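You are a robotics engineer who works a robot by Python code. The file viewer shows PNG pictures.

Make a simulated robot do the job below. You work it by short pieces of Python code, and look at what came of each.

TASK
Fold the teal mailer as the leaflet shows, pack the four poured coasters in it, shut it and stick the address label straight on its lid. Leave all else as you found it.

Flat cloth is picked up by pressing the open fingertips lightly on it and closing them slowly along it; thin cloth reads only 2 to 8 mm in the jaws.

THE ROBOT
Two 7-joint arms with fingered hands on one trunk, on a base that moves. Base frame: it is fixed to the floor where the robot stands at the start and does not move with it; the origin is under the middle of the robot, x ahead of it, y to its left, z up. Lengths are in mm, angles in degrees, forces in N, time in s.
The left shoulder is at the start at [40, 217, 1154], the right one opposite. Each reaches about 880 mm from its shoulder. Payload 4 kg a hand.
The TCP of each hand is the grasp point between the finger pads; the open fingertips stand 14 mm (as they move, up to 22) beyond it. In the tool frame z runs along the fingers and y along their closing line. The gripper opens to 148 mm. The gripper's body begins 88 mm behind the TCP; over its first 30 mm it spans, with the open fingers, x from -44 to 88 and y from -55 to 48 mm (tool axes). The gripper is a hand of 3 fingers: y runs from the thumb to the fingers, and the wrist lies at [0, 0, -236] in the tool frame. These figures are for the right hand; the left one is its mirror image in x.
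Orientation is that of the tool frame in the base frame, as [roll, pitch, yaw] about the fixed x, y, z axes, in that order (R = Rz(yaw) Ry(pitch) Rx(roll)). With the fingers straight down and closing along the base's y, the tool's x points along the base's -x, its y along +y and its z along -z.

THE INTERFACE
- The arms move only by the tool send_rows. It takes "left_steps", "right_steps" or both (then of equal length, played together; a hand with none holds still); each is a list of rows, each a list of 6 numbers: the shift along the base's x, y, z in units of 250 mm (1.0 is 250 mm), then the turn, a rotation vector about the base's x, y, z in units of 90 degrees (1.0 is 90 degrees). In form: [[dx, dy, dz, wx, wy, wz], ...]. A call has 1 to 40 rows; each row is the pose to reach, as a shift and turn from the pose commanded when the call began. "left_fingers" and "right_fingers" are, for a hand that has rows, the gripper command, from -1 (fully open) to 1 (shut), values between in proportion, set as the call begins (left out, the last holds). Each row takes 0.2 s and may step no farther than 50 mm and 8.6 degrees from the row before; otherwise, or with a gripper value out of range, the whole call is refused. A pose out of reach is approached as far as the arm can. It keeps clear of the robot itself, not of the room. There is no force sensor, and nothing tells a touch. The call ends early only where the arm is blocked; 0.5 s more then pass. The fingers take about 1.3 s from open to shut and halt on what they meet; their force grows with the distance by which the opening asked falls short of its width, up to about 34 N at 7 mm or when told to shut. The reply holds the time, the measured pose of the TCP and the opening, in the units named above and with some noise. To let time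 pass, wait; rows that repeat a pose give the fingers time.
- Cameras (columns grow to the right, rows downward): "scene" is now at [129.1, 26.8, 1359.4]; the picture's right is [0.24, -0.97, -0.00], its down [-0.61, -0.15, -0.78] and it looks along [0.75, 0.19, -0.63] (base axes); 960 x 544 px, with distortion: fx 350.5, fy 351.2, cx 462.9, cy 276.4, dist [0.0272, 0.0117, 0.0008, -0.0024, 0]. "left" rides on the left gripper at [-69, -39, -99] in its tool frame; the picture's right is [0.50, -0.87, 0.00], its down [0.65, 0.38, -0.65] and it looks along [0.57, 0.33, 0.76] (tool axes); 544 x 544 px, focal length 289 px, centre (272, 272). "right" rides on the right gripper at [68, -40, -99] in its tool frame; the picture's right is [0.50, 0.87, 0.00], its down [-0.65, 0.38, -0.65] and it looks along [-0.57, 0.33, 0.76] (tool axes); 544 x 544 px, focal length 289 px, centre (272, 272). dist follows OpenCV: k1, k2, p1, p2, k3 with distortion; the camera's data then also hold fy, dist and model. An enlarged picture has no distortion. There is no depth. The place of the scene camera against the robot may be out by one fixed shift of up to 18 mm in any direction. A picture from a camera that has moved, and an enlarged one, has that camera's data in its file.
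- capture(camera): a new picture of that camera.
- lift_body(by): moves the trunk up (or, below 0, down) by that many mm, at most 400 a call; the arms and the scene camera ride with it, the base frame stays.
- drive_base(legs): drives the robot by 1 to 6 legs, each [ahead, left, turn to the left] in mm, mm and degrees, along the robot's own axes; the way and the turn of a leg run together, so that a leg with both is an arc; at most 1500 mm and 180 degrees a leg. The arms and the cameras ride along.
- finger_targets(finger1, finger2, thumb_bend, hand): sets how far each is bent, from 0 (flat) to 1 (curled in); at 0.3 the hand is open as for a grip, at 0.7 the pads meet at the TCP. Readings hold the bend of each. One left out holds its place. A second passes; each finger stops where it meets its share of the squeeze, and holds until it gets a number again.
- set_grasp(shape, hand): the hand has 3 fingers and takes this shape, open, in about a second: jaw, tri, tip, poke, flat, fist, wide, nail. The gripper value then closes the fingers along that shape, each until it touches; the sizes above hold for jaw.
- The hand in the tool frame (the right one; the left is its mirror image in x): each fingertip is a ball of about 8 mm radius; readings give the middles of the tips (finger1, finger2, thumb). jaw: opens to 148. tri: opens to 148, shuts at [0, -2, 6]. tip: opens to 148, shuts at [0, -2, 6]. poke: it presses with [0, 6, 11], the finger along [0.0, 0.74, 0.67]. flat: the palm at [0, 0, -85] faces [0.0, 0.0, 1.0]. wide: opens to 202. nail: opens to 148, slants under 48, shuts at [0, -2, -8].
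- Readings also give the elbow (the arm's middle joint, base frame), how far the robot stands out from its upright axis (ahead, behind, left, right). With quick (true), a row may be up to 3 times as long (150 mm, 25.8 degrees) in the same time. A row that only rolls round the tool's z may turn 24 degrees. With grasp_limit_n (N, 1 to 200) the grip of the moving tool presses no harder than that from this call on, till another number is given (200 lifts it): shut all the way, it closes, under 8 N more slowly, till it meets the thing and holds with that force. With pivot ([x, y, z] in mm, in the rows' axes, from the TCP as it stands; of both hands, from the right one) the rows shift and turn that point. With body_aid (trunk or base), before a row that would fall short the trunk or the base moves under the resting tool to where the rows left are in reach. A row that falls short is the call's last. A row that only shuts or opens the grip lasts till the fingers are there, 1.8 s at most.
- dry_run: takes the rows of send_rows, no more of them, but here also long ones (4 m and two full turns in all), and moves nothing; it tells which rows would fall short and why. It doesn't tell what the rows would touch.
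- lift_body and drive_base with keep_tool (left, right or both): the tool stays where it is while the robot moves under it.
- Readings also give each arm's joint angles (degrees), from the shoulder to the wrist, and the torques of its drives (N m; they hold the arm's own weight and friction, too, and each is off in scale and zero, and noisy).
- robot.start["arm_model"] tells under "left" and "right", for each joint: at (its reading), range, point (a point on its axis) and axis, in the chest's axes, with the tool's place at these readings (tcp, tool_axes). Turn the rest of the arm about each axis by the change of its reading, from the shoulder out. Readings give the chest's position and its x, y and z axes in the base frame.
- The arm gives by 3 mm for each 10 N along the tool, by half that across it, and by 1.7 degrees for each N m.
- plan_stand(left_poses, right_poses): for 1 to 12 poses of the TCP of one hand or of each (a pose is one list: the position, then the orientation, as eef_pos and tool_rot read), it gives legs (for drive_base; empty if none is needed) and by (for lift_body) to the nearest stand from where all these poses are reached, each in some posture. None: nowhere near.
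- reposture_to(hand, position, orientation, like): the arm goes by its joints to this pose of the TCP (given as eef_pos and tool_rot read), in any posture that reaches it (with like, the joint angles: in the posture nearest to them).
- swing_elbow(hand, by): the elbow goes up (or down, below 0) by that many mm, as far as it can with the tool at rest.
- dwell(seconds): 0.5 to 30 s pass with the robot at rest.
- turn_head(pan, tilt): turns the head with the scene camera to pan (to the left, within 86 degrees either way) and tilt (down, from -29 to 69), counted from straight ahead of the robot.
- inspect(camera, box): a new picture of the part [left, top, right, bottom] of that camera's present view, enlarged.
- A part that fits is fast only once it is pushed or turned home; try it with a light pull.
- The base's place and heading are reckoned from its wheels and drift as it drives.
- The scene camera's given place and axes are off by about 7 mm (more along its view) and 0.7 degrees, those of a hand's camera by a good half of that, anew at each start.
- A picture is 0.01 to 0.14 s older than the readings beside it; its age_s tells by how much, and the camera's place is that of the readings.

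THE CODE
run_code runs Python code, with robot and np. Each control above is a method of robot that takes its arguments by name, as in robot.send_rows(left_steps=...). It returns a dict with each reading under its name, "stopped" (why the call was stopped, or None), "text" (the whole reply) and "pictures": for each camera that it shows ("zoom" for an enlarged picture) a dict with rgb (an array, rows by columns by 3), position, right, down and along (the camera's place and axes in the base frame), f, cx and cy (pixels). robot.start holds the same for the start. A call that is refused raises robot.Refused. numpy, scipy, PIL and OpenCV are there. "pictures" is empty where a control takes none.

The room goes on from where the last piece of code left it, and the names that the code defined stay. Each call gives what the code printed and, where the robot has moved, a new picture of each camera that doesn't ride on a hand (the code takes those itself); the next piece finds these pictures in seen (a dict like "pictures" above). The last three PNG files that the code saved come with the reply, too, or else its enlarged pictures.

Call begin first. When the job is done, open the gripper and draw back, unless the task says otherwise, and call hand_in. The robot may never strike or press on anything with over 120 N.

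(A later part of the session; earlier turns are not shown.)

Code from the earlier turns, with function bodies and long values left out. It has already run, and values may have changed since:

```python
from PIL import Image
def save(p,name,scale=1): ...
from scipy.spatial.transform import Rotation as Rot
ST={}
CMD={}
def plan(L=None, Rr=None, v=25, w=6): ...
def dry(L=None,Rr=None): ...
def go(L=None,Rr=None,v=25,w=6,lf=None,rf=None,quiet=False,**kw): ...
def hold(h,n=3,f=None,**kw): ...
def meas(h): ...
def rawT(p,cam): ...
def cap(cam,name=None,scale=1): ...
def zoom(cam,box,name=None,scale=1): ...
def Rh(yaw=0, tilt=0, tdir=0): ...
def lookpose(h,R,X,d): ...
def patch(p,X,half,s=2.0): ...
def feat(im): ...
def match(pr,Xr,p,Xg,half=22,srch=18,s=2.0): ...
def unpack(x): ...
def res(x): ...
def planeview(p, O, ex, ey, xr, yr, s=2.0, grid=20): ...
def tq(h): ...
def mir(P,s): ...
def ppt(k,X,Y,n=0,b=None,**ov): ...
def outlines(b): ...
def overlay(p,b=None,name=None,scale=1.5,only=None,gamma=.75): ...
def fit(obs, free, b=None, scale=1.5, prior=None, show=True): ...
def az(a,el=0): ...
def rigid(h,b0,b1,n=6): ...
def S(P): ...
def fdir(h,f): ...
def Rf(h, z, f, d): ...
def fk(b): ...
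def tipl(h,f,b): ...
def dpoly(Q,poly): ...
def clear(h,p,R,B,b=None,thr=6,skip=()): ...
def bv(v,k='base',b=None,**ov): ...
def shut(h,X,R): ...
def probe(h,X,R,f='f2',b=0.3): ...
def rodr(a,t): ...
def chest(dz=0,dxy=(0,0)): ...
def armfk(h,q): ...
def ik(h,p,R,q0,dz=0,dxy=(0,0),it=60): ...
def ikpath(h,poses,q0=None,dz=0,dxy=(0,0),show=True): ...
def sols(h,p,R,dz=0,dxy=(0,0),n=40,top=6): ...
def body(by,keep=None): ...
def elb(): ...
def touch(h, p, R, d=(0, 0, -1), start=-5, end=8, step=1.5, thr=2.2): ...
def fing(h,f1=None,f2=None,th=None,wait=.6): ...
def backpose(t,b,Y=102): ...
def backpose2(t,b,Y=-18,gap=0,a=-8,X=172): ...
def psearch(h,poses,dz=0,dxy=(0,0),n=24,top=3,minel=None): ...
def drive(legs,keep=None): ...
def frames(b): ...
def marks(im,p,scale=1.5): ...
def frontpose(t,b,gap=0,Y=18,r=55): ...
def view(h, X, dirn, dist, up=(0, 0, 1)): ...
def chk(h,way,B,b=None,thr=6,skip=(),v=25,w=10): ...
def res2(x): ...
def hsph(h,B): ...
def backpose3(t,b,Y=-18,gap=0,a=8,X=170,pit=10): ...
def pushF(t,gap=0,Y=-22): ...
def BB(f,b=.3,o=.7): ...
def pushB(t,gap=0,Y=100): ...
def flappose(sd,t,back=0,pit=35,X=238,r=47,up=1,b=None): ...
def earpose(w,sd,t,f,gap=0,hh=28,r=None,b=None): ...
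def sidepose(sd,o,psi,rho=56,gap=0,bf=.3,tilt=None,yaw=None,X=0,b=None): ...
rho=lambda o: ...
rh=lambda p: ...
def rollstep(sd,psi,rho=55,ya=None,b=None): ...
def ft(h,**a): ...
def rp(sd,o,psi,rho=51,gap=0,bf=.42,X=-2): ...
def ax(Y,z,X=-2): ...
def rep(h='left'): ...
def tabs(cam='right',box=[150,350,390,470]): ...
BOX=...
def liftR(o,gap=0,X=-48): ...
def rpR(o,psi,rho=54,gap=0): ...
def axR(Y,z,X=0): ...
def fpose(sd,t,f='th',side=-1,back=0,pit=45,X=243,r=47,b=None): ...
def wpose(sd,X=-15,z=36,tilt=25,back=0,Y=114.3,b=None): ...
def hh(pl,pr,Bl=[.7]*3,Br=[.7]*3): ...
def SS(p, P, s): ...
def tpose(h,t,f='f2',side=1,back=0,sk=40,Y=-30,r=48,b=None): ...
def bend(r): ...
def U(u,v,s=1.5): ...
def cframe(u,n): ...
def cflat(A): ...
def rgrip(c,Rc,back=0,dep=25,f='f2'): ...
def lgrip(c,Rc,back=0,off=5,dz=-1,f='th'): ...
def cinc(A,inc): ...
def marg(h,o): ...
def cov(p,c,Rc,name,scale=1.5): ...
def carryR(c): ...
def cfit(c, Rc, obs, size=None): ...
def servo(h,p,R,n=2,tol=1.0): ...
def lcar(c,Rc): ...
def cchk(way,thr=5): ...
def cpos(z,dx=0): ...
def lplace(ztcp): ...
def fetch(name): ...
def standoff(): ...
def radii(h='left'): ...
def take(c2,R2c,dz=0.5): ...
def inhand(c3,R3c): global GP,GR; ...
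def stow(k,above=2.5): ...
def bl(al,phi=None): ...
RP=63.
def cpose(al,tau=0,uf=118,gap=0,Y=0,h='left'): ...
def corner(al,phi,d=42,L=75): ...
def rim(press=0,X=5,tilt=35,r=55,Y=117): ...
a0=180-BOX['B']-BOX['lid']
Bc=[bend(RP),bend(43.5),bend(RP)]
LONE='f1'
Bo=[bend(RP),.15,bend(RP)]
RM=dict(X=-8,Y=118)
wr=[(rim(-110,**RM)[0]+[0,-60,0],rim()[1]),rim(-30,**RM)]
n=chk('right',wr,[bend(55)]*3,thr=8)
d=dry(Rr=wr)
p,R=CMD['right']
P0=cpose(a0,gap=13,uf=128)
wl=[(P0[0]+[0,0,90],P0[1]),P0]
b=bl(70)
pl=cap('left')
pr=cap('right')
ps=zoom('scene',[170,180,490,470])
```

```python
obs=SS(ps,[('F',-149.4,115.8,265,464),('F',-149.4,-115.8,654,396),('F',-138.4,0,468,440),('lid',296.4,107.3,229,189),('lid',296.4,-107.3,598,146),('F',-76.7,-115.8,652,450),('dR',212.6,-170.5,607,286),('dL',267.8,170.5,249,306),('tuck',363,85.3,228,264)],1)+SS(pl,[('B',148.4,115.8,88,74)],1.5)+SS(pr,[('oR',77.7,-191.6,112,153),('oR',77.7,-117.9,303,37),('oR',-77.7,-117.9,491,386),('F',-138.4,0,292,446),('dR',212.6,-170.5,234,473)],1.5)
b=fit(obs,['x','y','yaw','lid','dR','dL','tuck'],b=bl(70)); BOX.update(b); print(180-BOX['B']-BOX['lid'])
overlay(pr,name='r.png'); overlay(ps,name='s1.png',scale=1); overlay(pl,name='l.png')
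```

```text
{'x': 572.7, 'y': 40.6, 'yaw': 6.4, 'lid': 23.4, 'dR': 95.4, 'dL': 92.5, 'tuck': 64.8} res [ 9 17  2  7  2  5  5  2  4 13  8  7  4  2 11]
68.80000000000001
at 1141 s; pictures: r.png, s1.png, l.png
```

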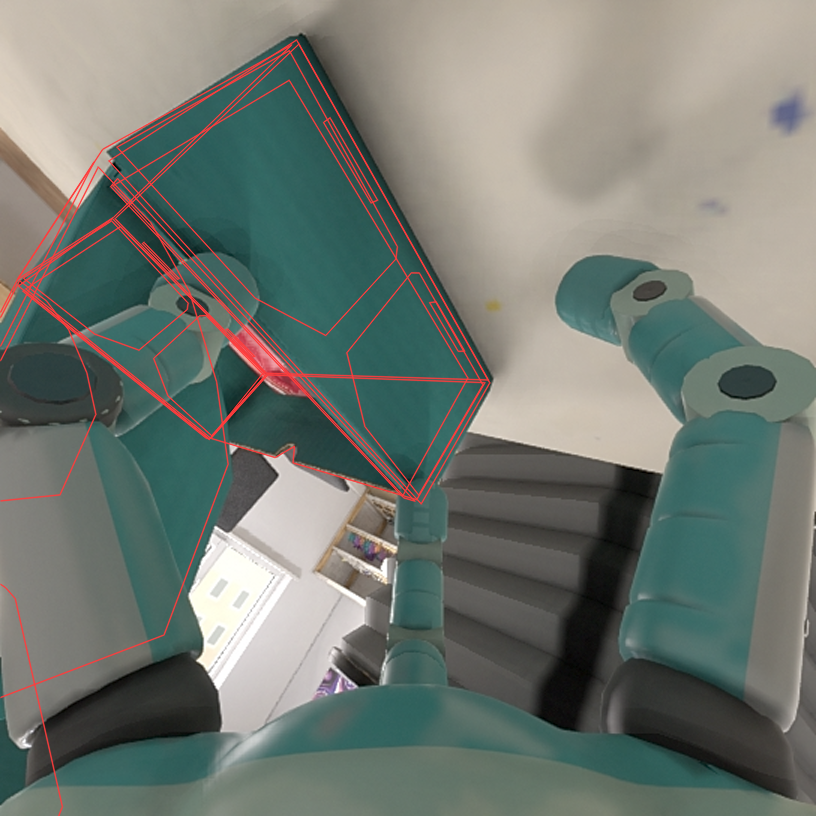

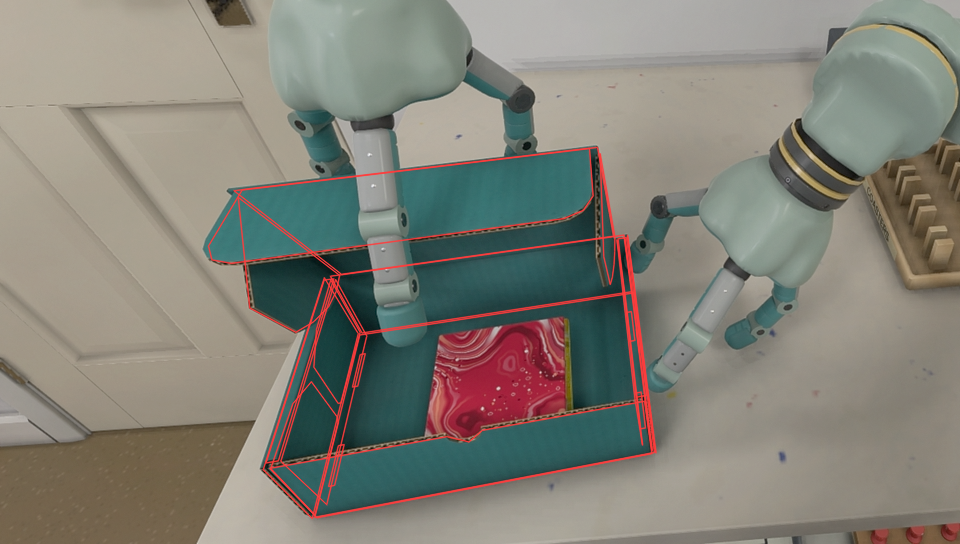

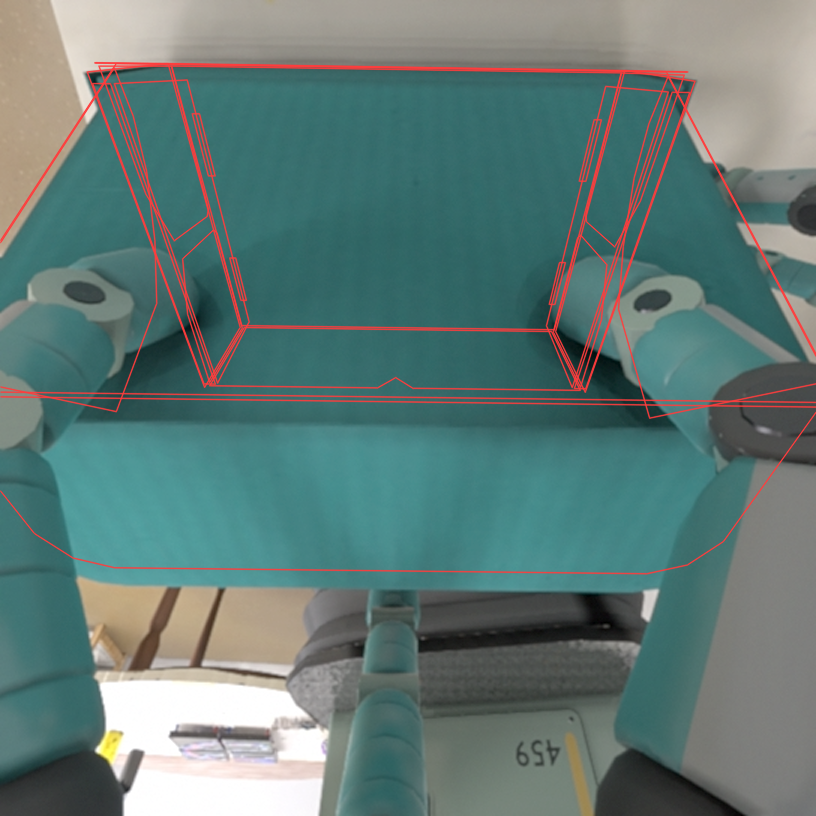

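```python
b=fit(obs,['x','y','yaw','B','lid','dR','dL','tuck']); 
BOX.update(x=571.5,y=40.6,B=89.5,lid=22)
p,R=CMD['right']; go(Rr=[(p+bv([0,-25,15]),R)],quiet=True)
go(L=[cpose(al,uf=120) for al in np.linspace(68,54,6)],v=8)
ps=zoom('scene',[170,220,490,480]); overlay(ps,bl(54),name='s0.png',scale=1)
go(L=[cpose(al,uf=120) for al in np.linspace(54,40,6)[1:]],v=8)
b=bl(40)
pr=cap('right'); overlay(pr,b,name='r.png')
ps=zoom('scene',[170,220,490,480]); overlay(ps,b,name='s1.png',scale=1)
```

```text
{'x': 573.9, 'y': 40.6, 'yaw': 6.1, 'B': 92.0, 'lid': 17.9, 'dR': 96.6, 'dL': 93.7, 'tuck': 66.5} res [ 7 17  0  6  2  4  2  1  3 12  7  7  5  1  3]
L [ 553.1   40.7 1042.3] err [-2.3  1.9 -2.6] 0.7deg gap 92.2 J [ 118   12 -104   98  -92   95  -22]
R [ 582.8 -137.3  943. ] err [-1.   0.5  1.5] 0.2deg gap 80.8 J [  77   66  -76  128 -103   72   22]
L [ 531.4   38.4 1023.9] err [-1.   2.2 -2.9] 0.8deg gap 91.5 J [ 117   13 -103  105  -94   93  -15]
R [ 582.9 -137.2  943. ] err [-1.   0.6  1.5] 0.3deg gap 80.8 J [  77   66  -76  128 -103   72   22]
at 1145 s; pictures: scene, s0.png, r.png, s1.png
```

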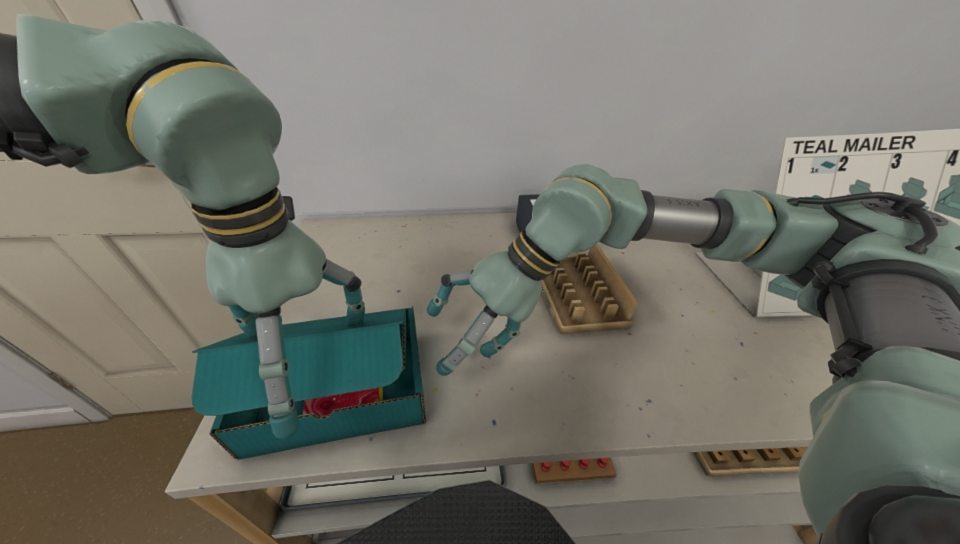

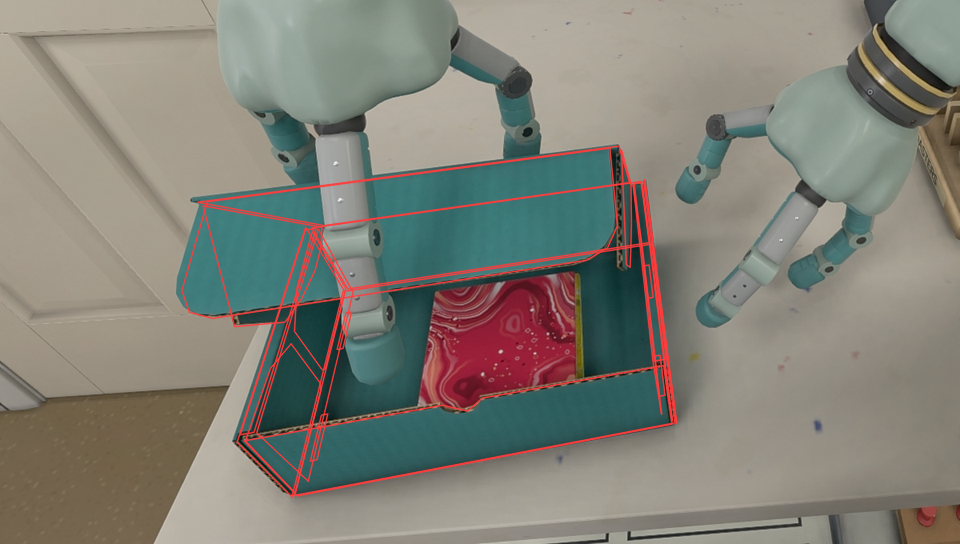

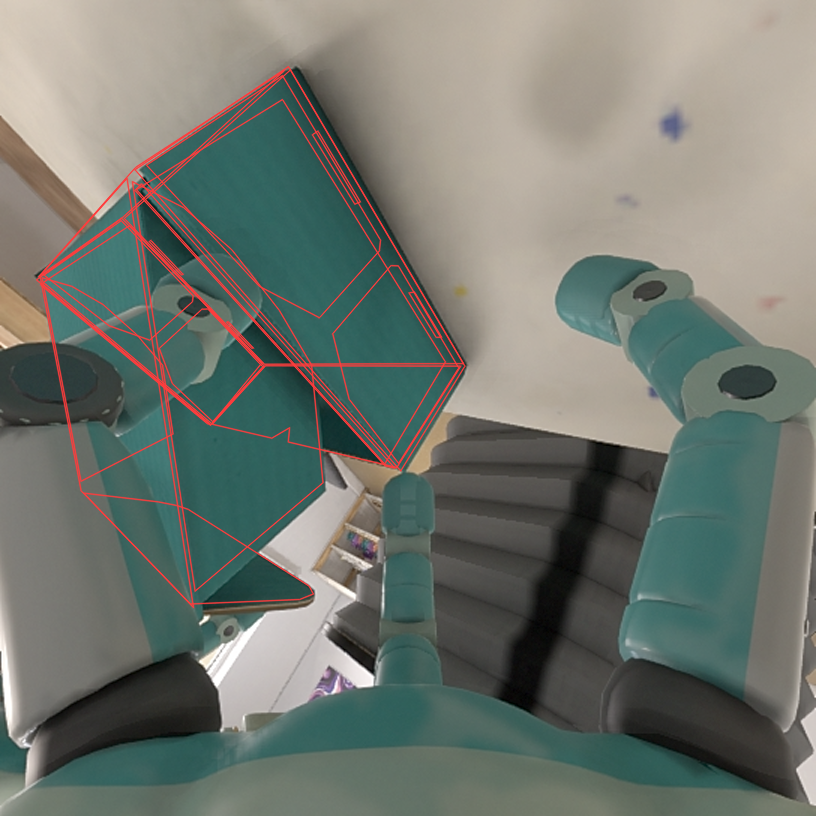

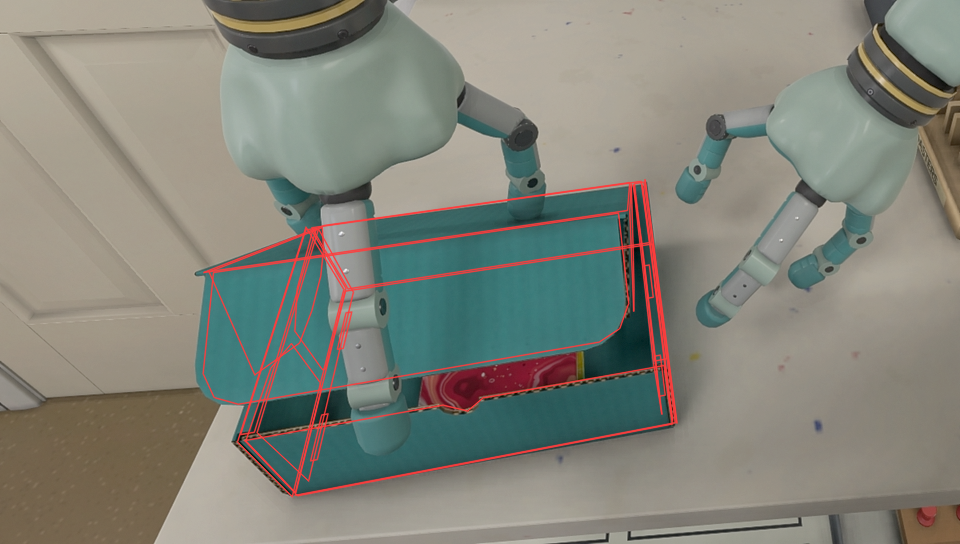

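```python
Xv=ppt('base',-65,-100,90)
for up in ((1,0,0),(0,0,-1),(-1,0,0),(1,0,-1)):
    pv=view('right',Xv,bv(az(90,-14)),200,up=bv(up)); print(up,pv[0],np.round(pv[1].apply([0,0,1]),2),'|',clear('right',*pv,[bend(55)]*3,bl(30),thr=25),'|',dry(Rr=[(CMD['right'][0]+[-10,-40,20],None),pv])[:90],hh(corner(25,103),pv,Bc,[.45]*3))
```

```text
(1, 0, 0) [ 531.2 -136.5  970.3] [ 0.6  0.8 -0.2] |  | right hand would fall short: row 2 (row 2: joint 4 at its end (1 is at the shoulder); shor (104, 'thm', 'thT')
(0, 0, -1) [ 525.6 -138.2  965.7] [-0.1  0.6 -0.8] | lid/f2m:21 lid/f2d:17 lid/f2T:19 tuck/f2m:24 tuck/f2d:15 tuck/f2T:14 dR/f2m:24 dR/f2d:18 dR/f2T:16 | every row is in reach (72, 'thm', 'f2d')
(-1, 0, 0) [ 520.8 -137.4  971.3] [-0.7  0.7 -0.2] | oR/f2d:21 oR/f2T:19 sR/f2d:21 sR/f2T:19 iR/f2T:25 dR/f2d:21 dR/f2T:19 rack/wrist:1 | every row is in reach (71, 'thT', 'f2T')
(1, 0, -1) [ 529.5 -137.5  966.9] [ 0.4  0.7 -0.6] | tuck/f2d:19 tuck/f2T:16 | right hand would fall short: row 2 (row 2: joint 4 at its end (1 is at the shoulder); shor (92, 'thm', 'f2T')
at 1145 s; pictures: scene
```

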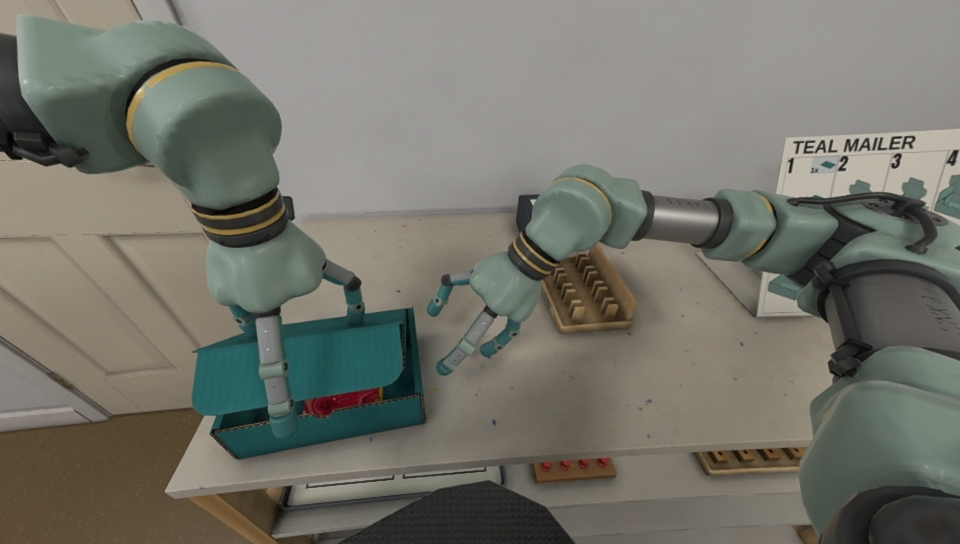

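```python
pv=view('right',Xv,bv(az(90,-12)),225,up=bv((0,0,-1)))
wr=[(CMD['right'][0]+[-10,-40,20],None),pv]
n=chk('right',wr,[.35]*3,bl(40),thr=12); print(n)
if n==0: go(Rr=wr,w=8,rf=-0.8)
go(L=[cpose(37,0,120),corner(35,52)],v=8)
fing('left',f2=bend(43.5)); print(radii())
b=bl(35)
pr=cap('right'); overlay(pr,b,name='r.png')
ps=zoom('scene',[170,250,470,480]); overlay(ps,b,name='s1.png',scale=1)
```

```text
0
L [ 531.3   38.  1023.9] err [-1.1  1.8 -2.9] 0.5deg gap 91.2 J [ 117   13 -104  105  -94   93  -15]
R [ 527.8 -161.4  971.4] err [-0.5  1.6  3. ] 0.1deg gap 132.7 J [  77   74  -72  140 -100   70   88]
L [ 527.8   37.4 1017.5] err [-1.6  1.5 -2.3] 0.4deg gap 90.9 J [ 116   12 -104  101  -91   96  -20]
R [ 528.1 -161.5  971.5] err [-0.3  1.5  3.1] 0.2deg gap 132.7 J [  77   74  -72  140 -100   70   88]
left [[-55.2, 32.0, 6.2], [38.8, 23.1, 5.7], [0.6, -58.0, 6.8]]
[63.8, 45.2, 58.0]
at 1151 s; pictures: scene, r.png, s1.png
```

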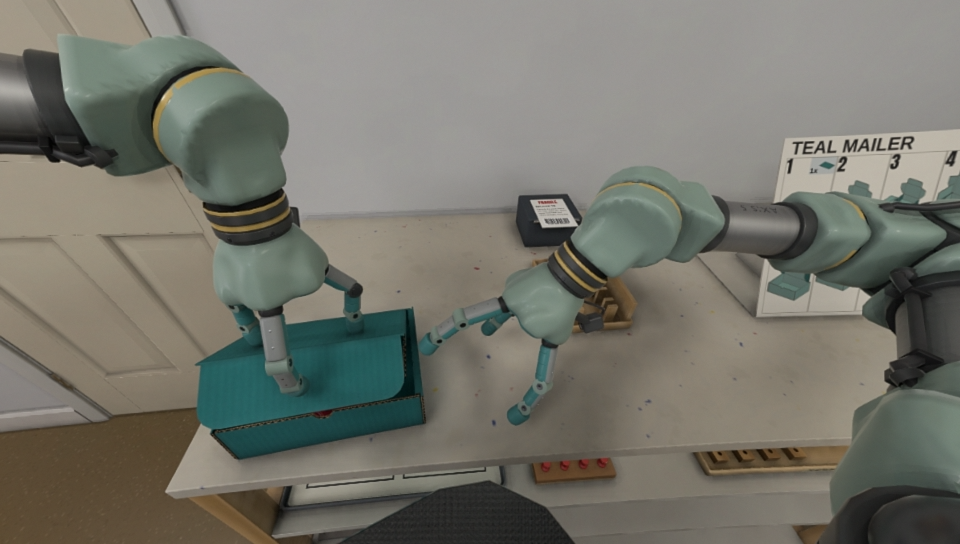

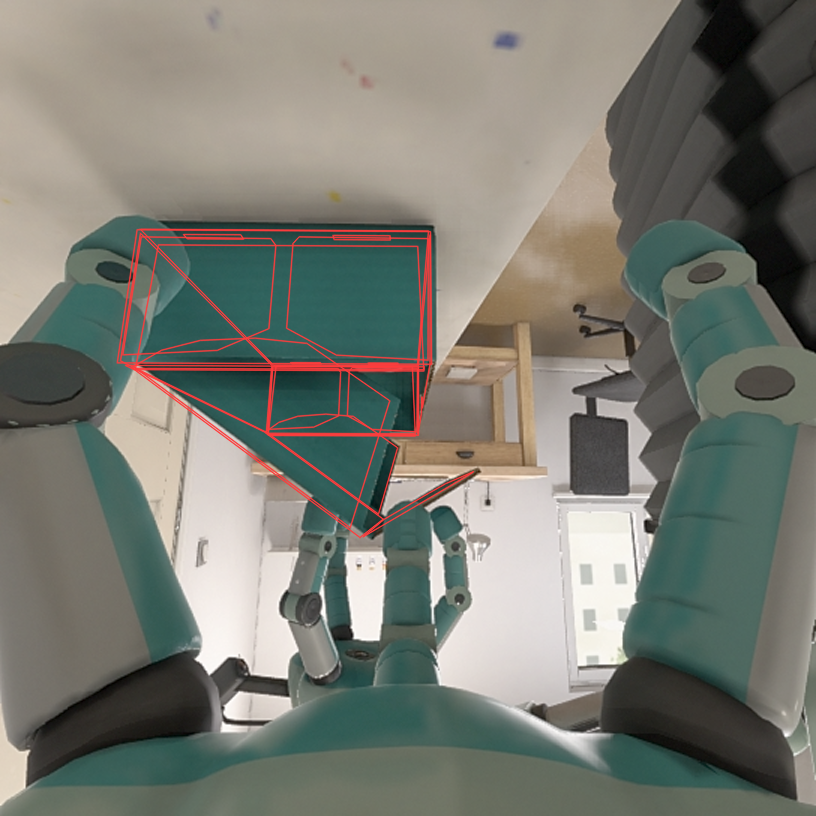

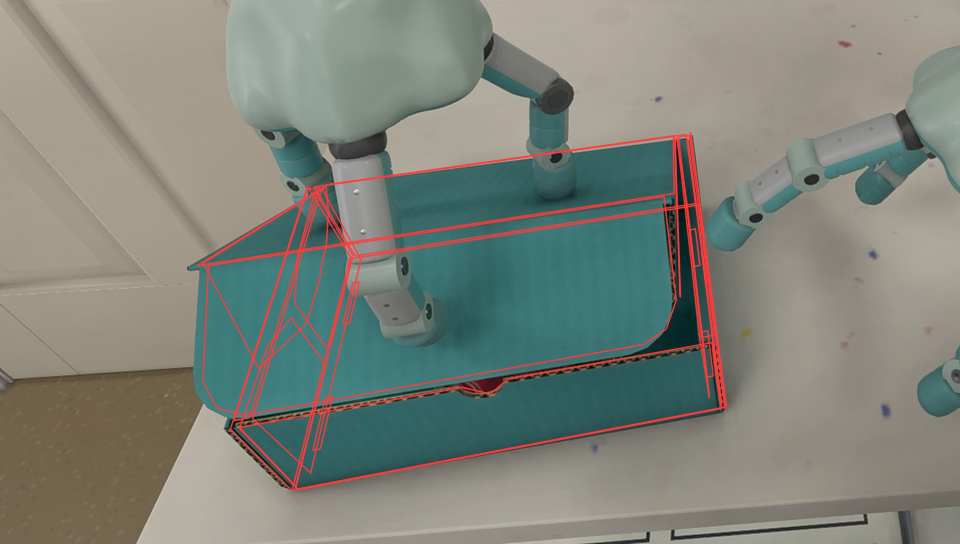

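```python
def side(name,b=None):
    p=zoom('right',[140,130,390,380])
    if b is not None:
        overlay(p,b,name=name,only=['base','F','lid','tuck','B']); im=Image.open(name)
    else: im=Image.fromarray(p['rgb']).resize((816,816),Image.LANCZOS)
    im.rotate(180).save(name); return p
go(L=[corner(35,f) for f in np.linspace(52,85,6)[1:]],v=5,w=3); hold('left',1)
side('a.png',bl(35,85))
go(L=[corner(35,f) for f in np.linspace(85,102,4)[1:]],v=5,w=3); hold('left',1); print(radii())
pz=side('b.png',bl(35,102))
ps=zoom('scene',[170,250,470,480]); overlay(ps,bl(35,102),name='s1.png',scale=1)
```

```text
L [ 532.7   39.1 1006.4] err [-4.   2.4 -0.3] 0.5deg gap 90.1 J [ 116   14 -104  112 -102   87   -5]
R [ 527.4 -161.3  971.7] err [-0.9  1.6  3.3] 0.3deg gap 132.7 J [  77   74  -72  140 -100   70   88]
L [541.5  38.9 996.5] err [-3.7  1.3 -2.9] 0.7deg gap 90.0 J [ 116   14 -105  112 -104   86   -4]
R [ 527.6 -161.3  971.7] err [-0.8  1.7  3.3] 0.3deg gap 132.7 J [  77   74  -72  140 -100   70   88]
[63.8, 50.0, 58.0]
at 1155 s; pictures: scene, a.png, b.png, s1.png
```

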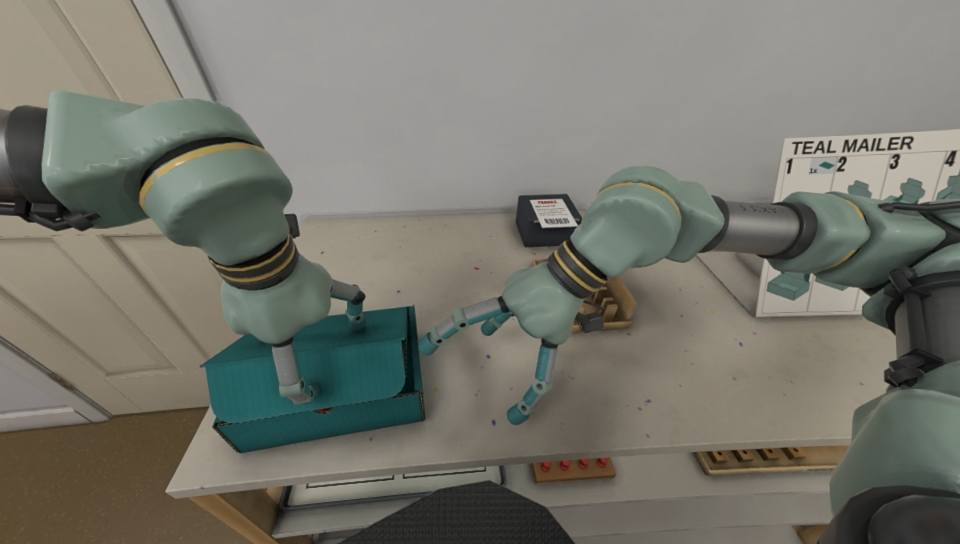

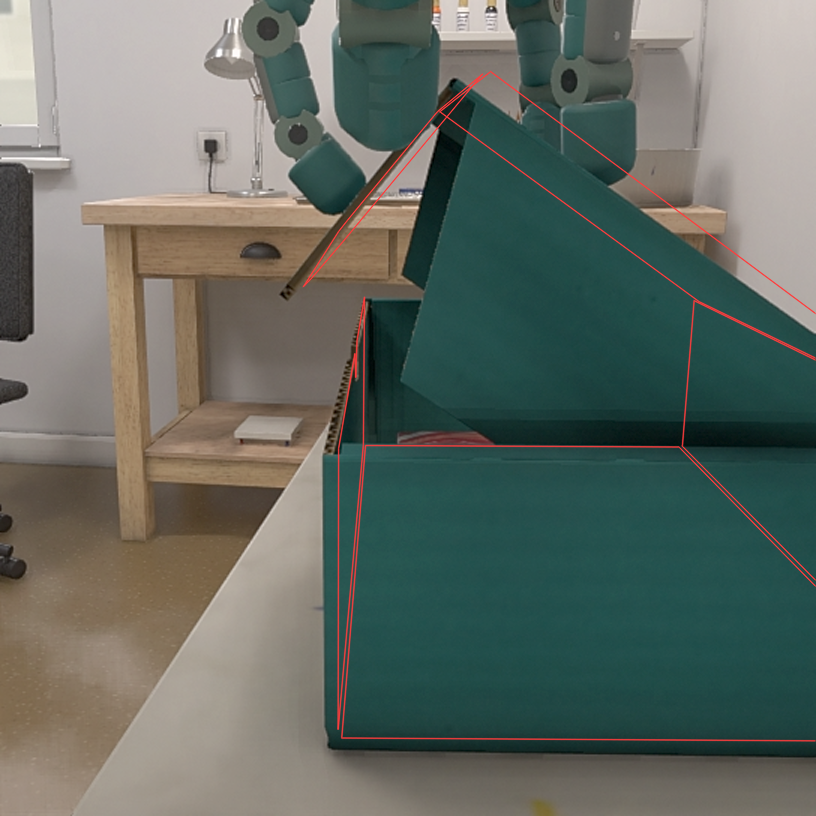

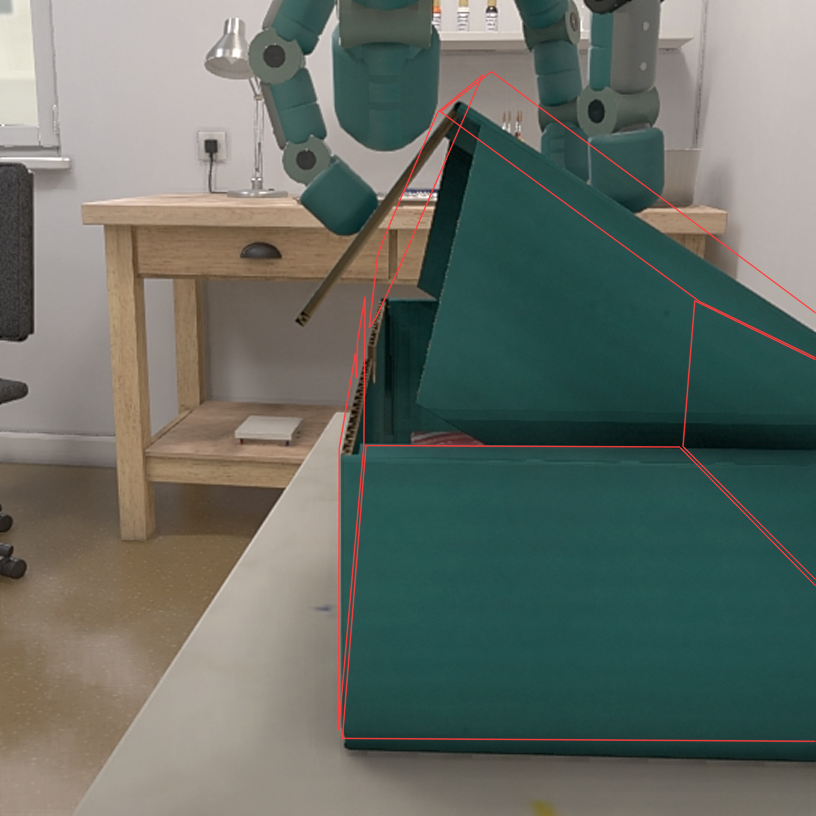

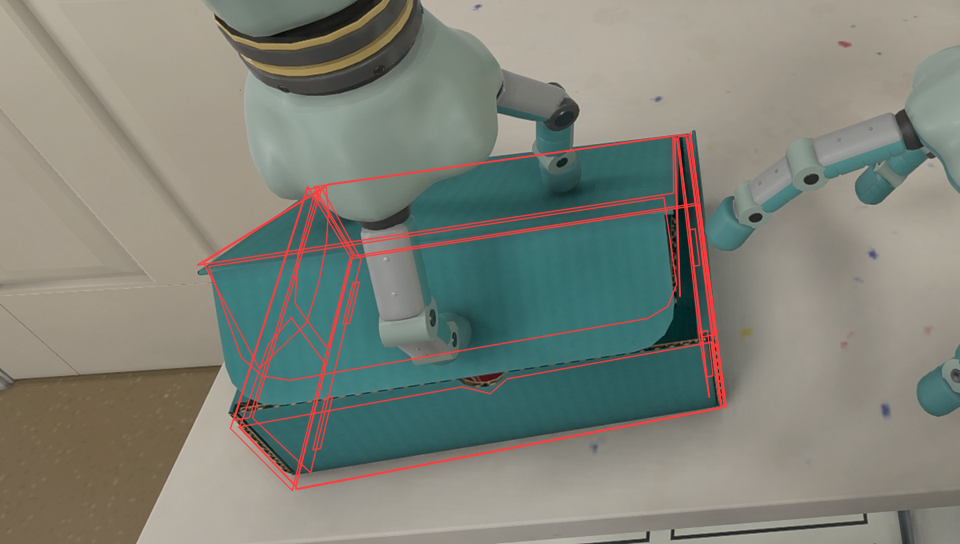

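```python
def SR(p,P): return [(p,k,X,Y,815-u,815-v) for k,X,Y,u,v in P]
obs=SR(pz,[('F',-149.4,-115.8,348,454),('F',-149.4,115.8,384,300),('oR',-77.7,-117.9,348,743),('lid',296.4,-107.3,461,106),('tuck',363,-85.3,301,322),('dR',267.8,-170.5,418,403)])+SS(ps,[('F',-149.4,115.8,233,412),('F',-149.4,-115.8,717,338),('F',-138.4,0,486,387),('F',-76.7,115.8,293,474),('lid',296.4,107.3,200,271),('B',148.4,-115.8,692,132)],1)
b=fit(obs,['x','y','yaw','B','lid','dR','tuck'],b=bl(31,86)); print(180-b['B']-b['lid']); BOX.update(b)
def bstop(gap=0,Y=-15,z=32,el=35,f='f2'):
    R=Rf('right',bv(az(92,-el)),f,bv([-1,0,0])); return probe('right',ppt('base',76.7+1.4+8+gap,Y,z),R,f,0.3)
for f in ('f2','f1','th'):
    wr=[(np.array([600,-200,1020.]),None),(bstop(40,Y=-150,z=110,f=f)),bstop(25,z=45,f=f),bstop(0,f=f)]
    print(f,chk('right',wr,BB(f,o=.6),thr=5),dry(Rr=wr)[:100],hh(CMD['left'],wr[-1]))
```

```text
{'x': 576.6, 'y': 41.2, 'yaw': 4.8, 'B': 92.1, 'lid': 56.1, 'dR': 91.1, 'tuck': 86.0} res [ 9  4 12  4  1  0  9 16  4  7  4  7]
31.800000000000004
22 [745.8  37.3 897.1] B/f2d:2 B/f2T:1
f2 1 every row is in reach (156, 'thm', 'palm')
22 [745.8  37.3 897.1] B/f1d:2 B/f1T:1
f1 1 every row is in reach (156, 'thm', 'palm')
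28 [745.8  37.3 897.1] B/thd:2 B/thT:1
th 1 every row is in reach (118, 'cam', 'cam')
at 1155 s; pictures: scene
```

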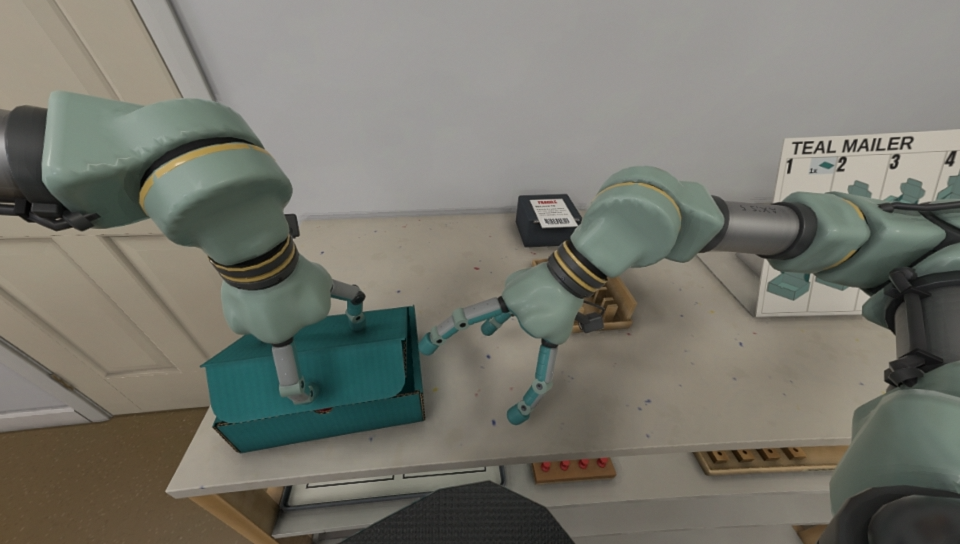

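```python
fing('right',.6,.3,.6)
wr=[(np.array([600,-200,1020.]),None),bstop(40,Y=-150,z=110),bstop(25,z=45,Y=0),bstop(8,Y=0)]
n=chk('right',wr,BB('f2',o=.6),thr=5); d=dry(Rr=wr); print(n,d)
if n==0 and 'every' in d:
    go(Rr=wr,w=8); servo('right',*bstop(6,Y=0))
    p,R=CMD['right']; go(Rr=[(p+bv([-6,0,0]),R)],v=3)
pr=cap('right'); overlay(pr,name='r.png')
pl=cap('left'); overlay(pl,name='l.png')
ps=zoom('scene',[170,250,470,480]); overlay(ps,name='s1.png',scale=1)
```

```text
right [[23.2, 13.2, 5.8], [-71.3, 41.0, 6.2], [0.5, -27.1, 6.1]]
0 every row is in reach
L [542.1  39.  996.8] err [-3.2  1.3 -2.6] 0.7deg gap 90.2 J [ 116   14 -105  112 -104   86   -3]
R [752.5  53.3 903. ] err [-0.   0.3  5.9] 0.5deg gap 30.6 J [ 68  33 -70  74 -85  61 -39]
right servo err [1.5 1.1 0.3]
L [541.6  39.6 997.5] err [-3.7  1.9 -1.9] 0.8deg gap 90.6 J [ 116   14 -105  112 -104   86   -4]
R [746.1  53.  897.3] err [0.3 0.6 2.9] 0.4deg gap 30.1 J [ 68  34 -70  75 -85  61 -38]
at 1167 s; pictures: scene, r.png, l.png, s1.png
```

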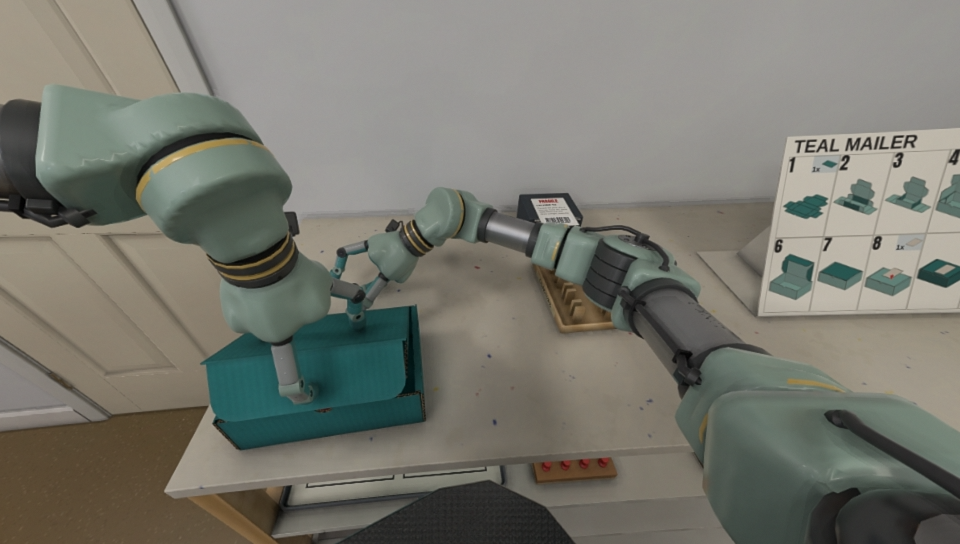

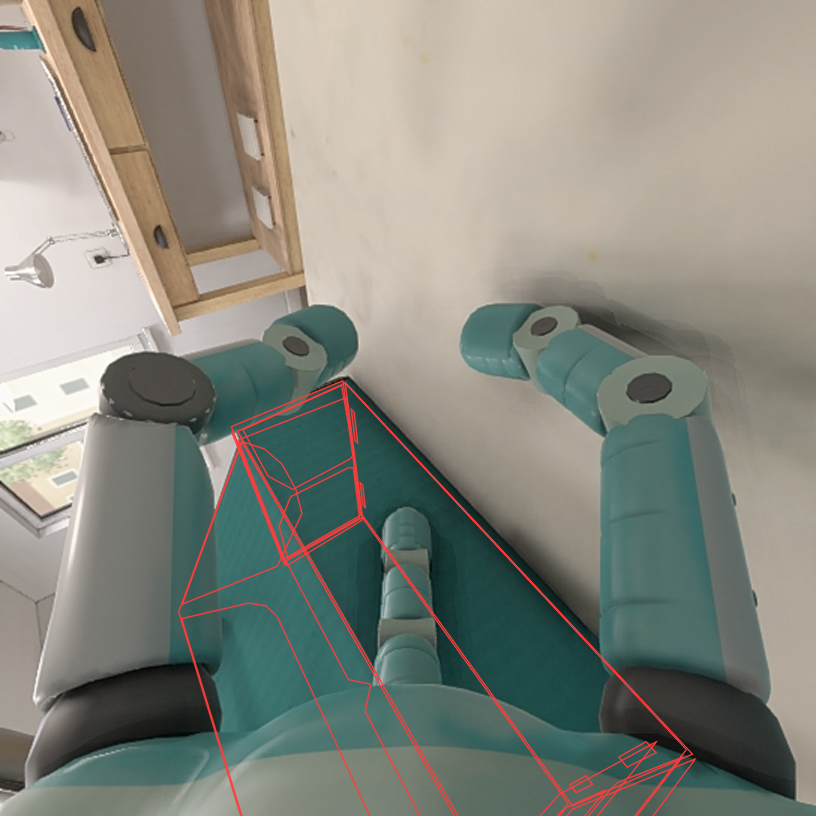

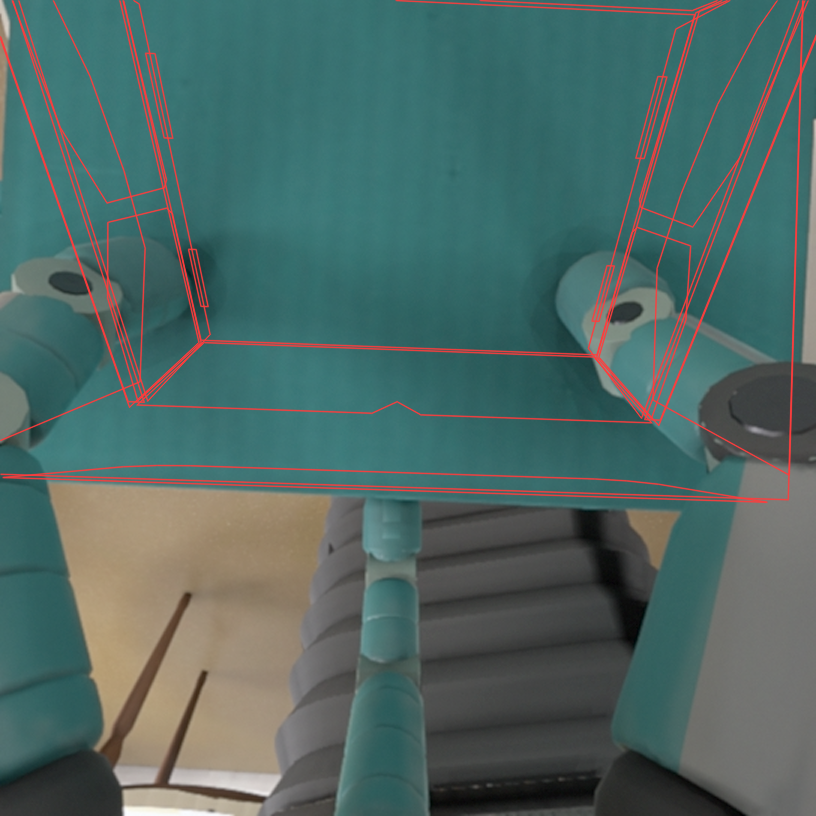

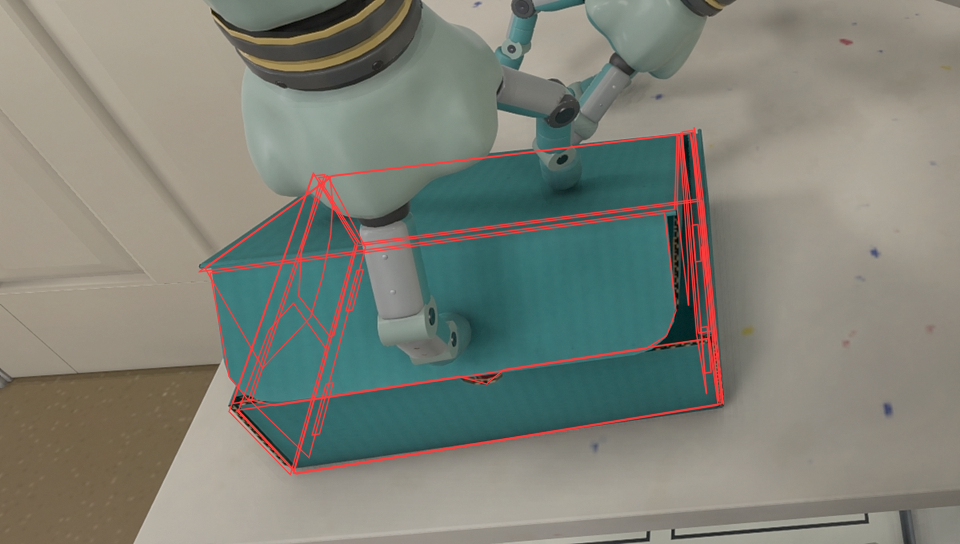

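```python
p,R=CMD['right']; go(Rr=[(p+bv([-3,0,0]),R)],v=3,quiet=True)
e=bv([np.cos(np.radians(31)),0,-np.sin(np.radians(31))])
p,R=CMD['left']; go(L=[(p+e*8,R)],v=3); hold('left',1); print(radii(),radii('right'))
ps=zoom('scene',[190,300,450,470]); overlay(ps,bl(31.5,97),name='s0.png',scale=1,only=['F','lid','tuck'])
p,R=CMD['left']; go(L=[(p+e*7,R)],v=3); hold('left',1); print(radii(),radii('right'))
ps=zoom('scene',[190,300,450,470]); overlay(ps,bl(31.5,105),name='s1.png',scale=1,only=['F','lid','tuck'])
pl=cap('left'); overlay(pl,bl(31.5,105),name='l.png')
```

```text
L [548.6  40.  992.4] err [-3.5  1.7 -2.9] 0.7deg gap 89.8 J [ 115   13 -106  111 -104   86   -5]
R [744.2  52.5 897.6] err [1.4 0.3 3.2] 0.6deg gap 30.1 J [ 67  34 -70  76 -85  60 -38]
[63.8, 49.7, 58.0] [26.7, 81.1, 27.1]
L [553.6  40.1 989.3] err [-4.5  1.3 -2.4] 0.7deg gap 89.6 J [ 115   13 -106  109 -104   86   -6]
R [743.8  53.5 895.3] err [1.  1.3 0.9] 0.7deg gap 30.1 J [ 67  34 -70  76 -85  60 -37]
[63.8, 49.2, 58.0] [26.7, 82.2, 27.1]
at 1173 s; pictures: scene, s0.png, s1.png, l.png
```

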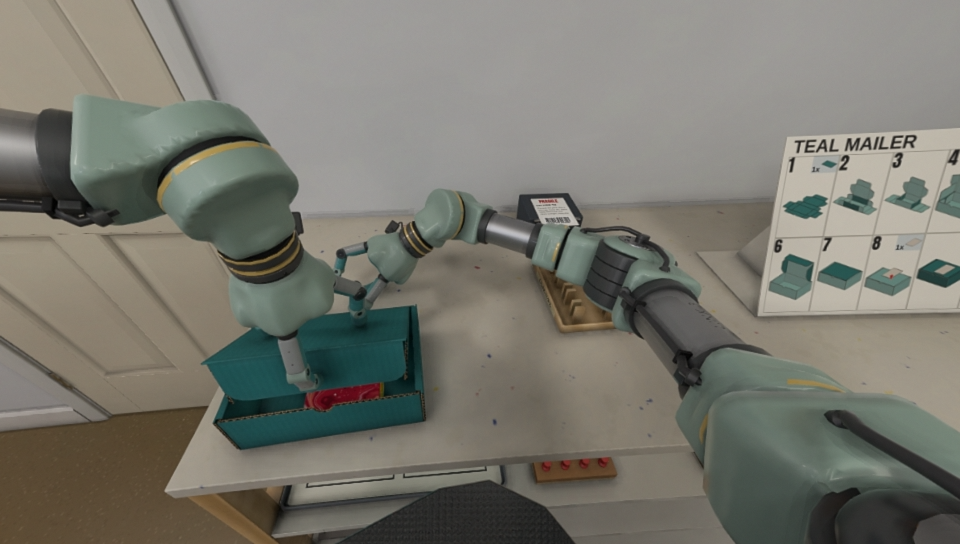

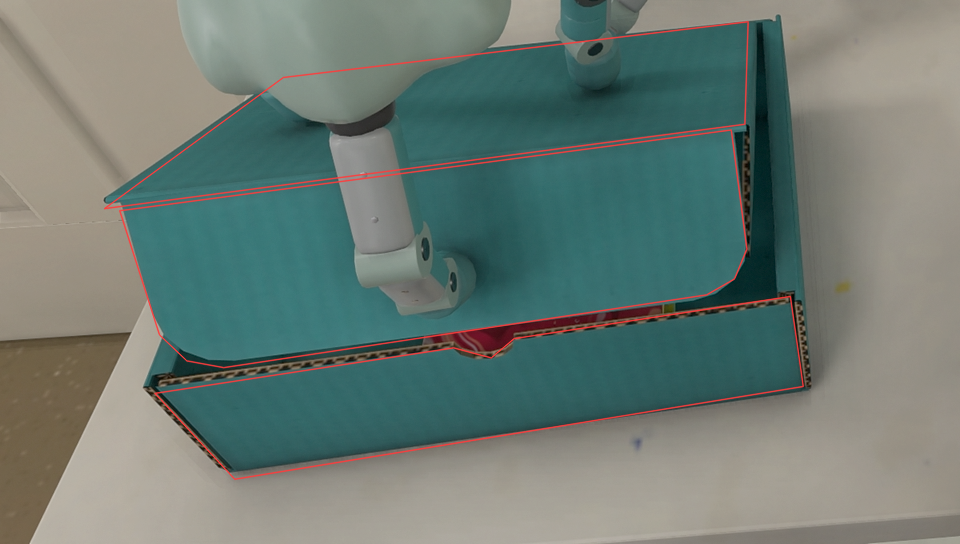

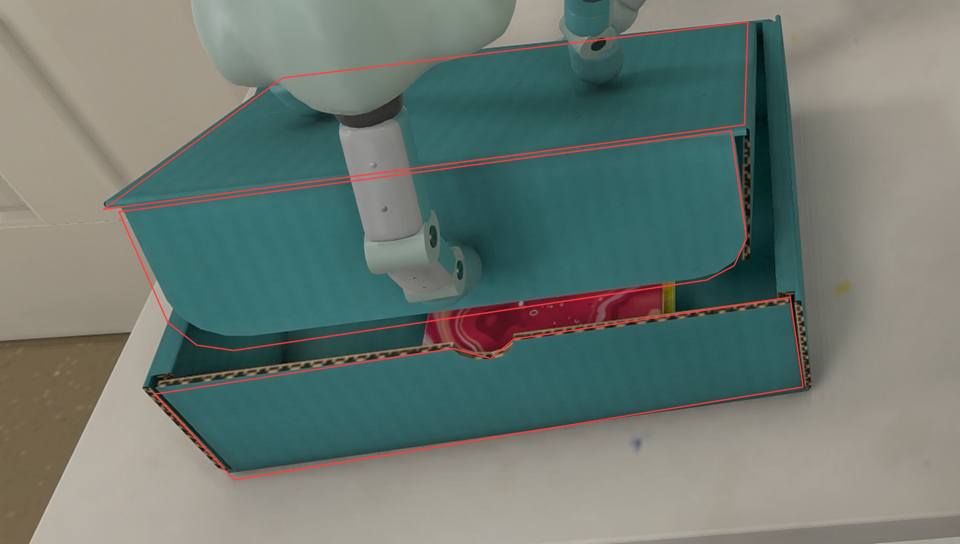

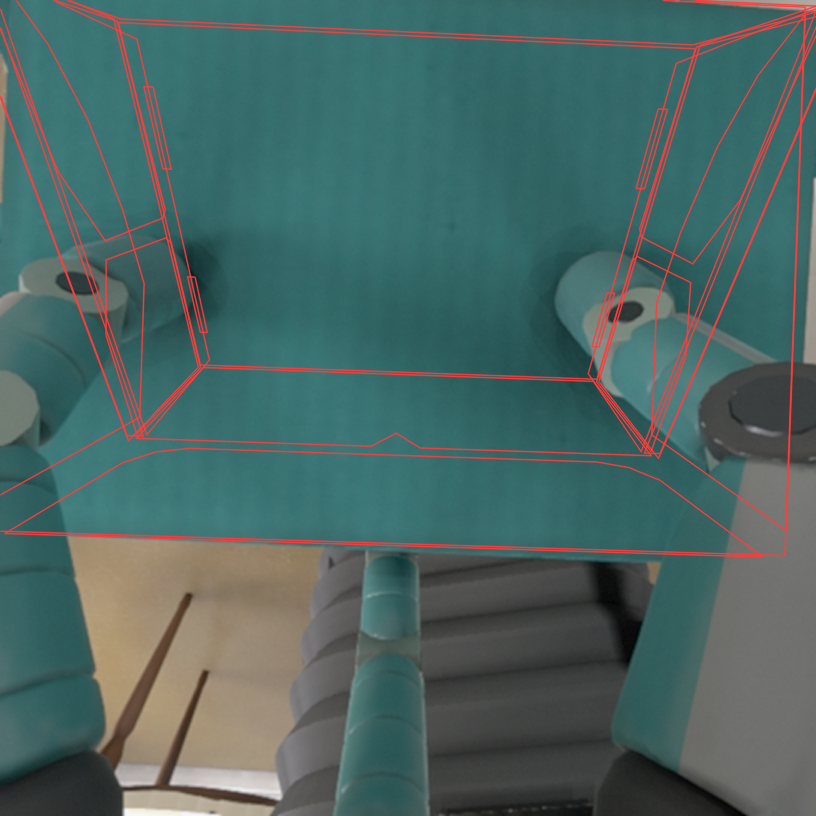

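```python
def lidloc(X,al):
    Fm=frames(bl(al))['lid']; q=(np.array(X)-Fm[1])@Fm[0]; return np.round([q[0]-148.4,q[1],q[2]],1)
m=meas('left'); T_=m[0]+m[1].apply(np.array(ST['left_fingertips'])); print([lidloc(t,31.5) for t in T_])
def arc(h,da,n=4):
    p,R=CMD[h]; c=ppt('lid',148.4,0); out=[]
    for a in np.linspace(0,da,n+1)[1:]:
        dR=Rot.from_rotvec(-np.radians(a)*bv([0,1,0])); out.append((c+dR.apply(p-c),dR*R))
    return out
w_=arc('left',10.5,5); print(w_[-1][0]-CMD['left'][0])
for a in (8,10.5,12):
    dR=Rot.from_rotvec(-np.radians(a)*bv([0,1,0])); c_=ppt('lid',148.4,0); q=c_+dR.apply(T_[1]-c_); Fm=frames(BOX)['base']; print(a,np.round((q-Fm[1])@Fm[0],1))
go(L=w_,v=5); hold('left',1)
ps=zoom('scene',[190,300,450,470]); overlay(ps,bl(21,109),name='s1.png',scale=1,only=['F','lid','tuck']); save(ps,'s2.png')
```

```text
[array([ 83.4,  57.6, -10.7]), array([143. ,  -0.4,  41.7]), array([ 82. , -48.3,  -8.8])]
[ -8.5  -0.7 -17.9]
8 [-73.1  -0.4  92.3]
10.5 [-73.8  -0.4  85.8]
12 [-74.   -0.4  82. ]
L [546.2  40.2 971.7] err [-3.4  2.2 -2. ] 0.6deg gap 90.4 J [ 115   14 -108  122 -119   82   12]
R [741.2  52.9 896. ] err [-1.6  0.7  1.6] 0.6deg gap 30.1 J [ 67  34 -70  76 -85  60 -38]
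at 1176 s; pictures: scene, s1.png, s2.png
```

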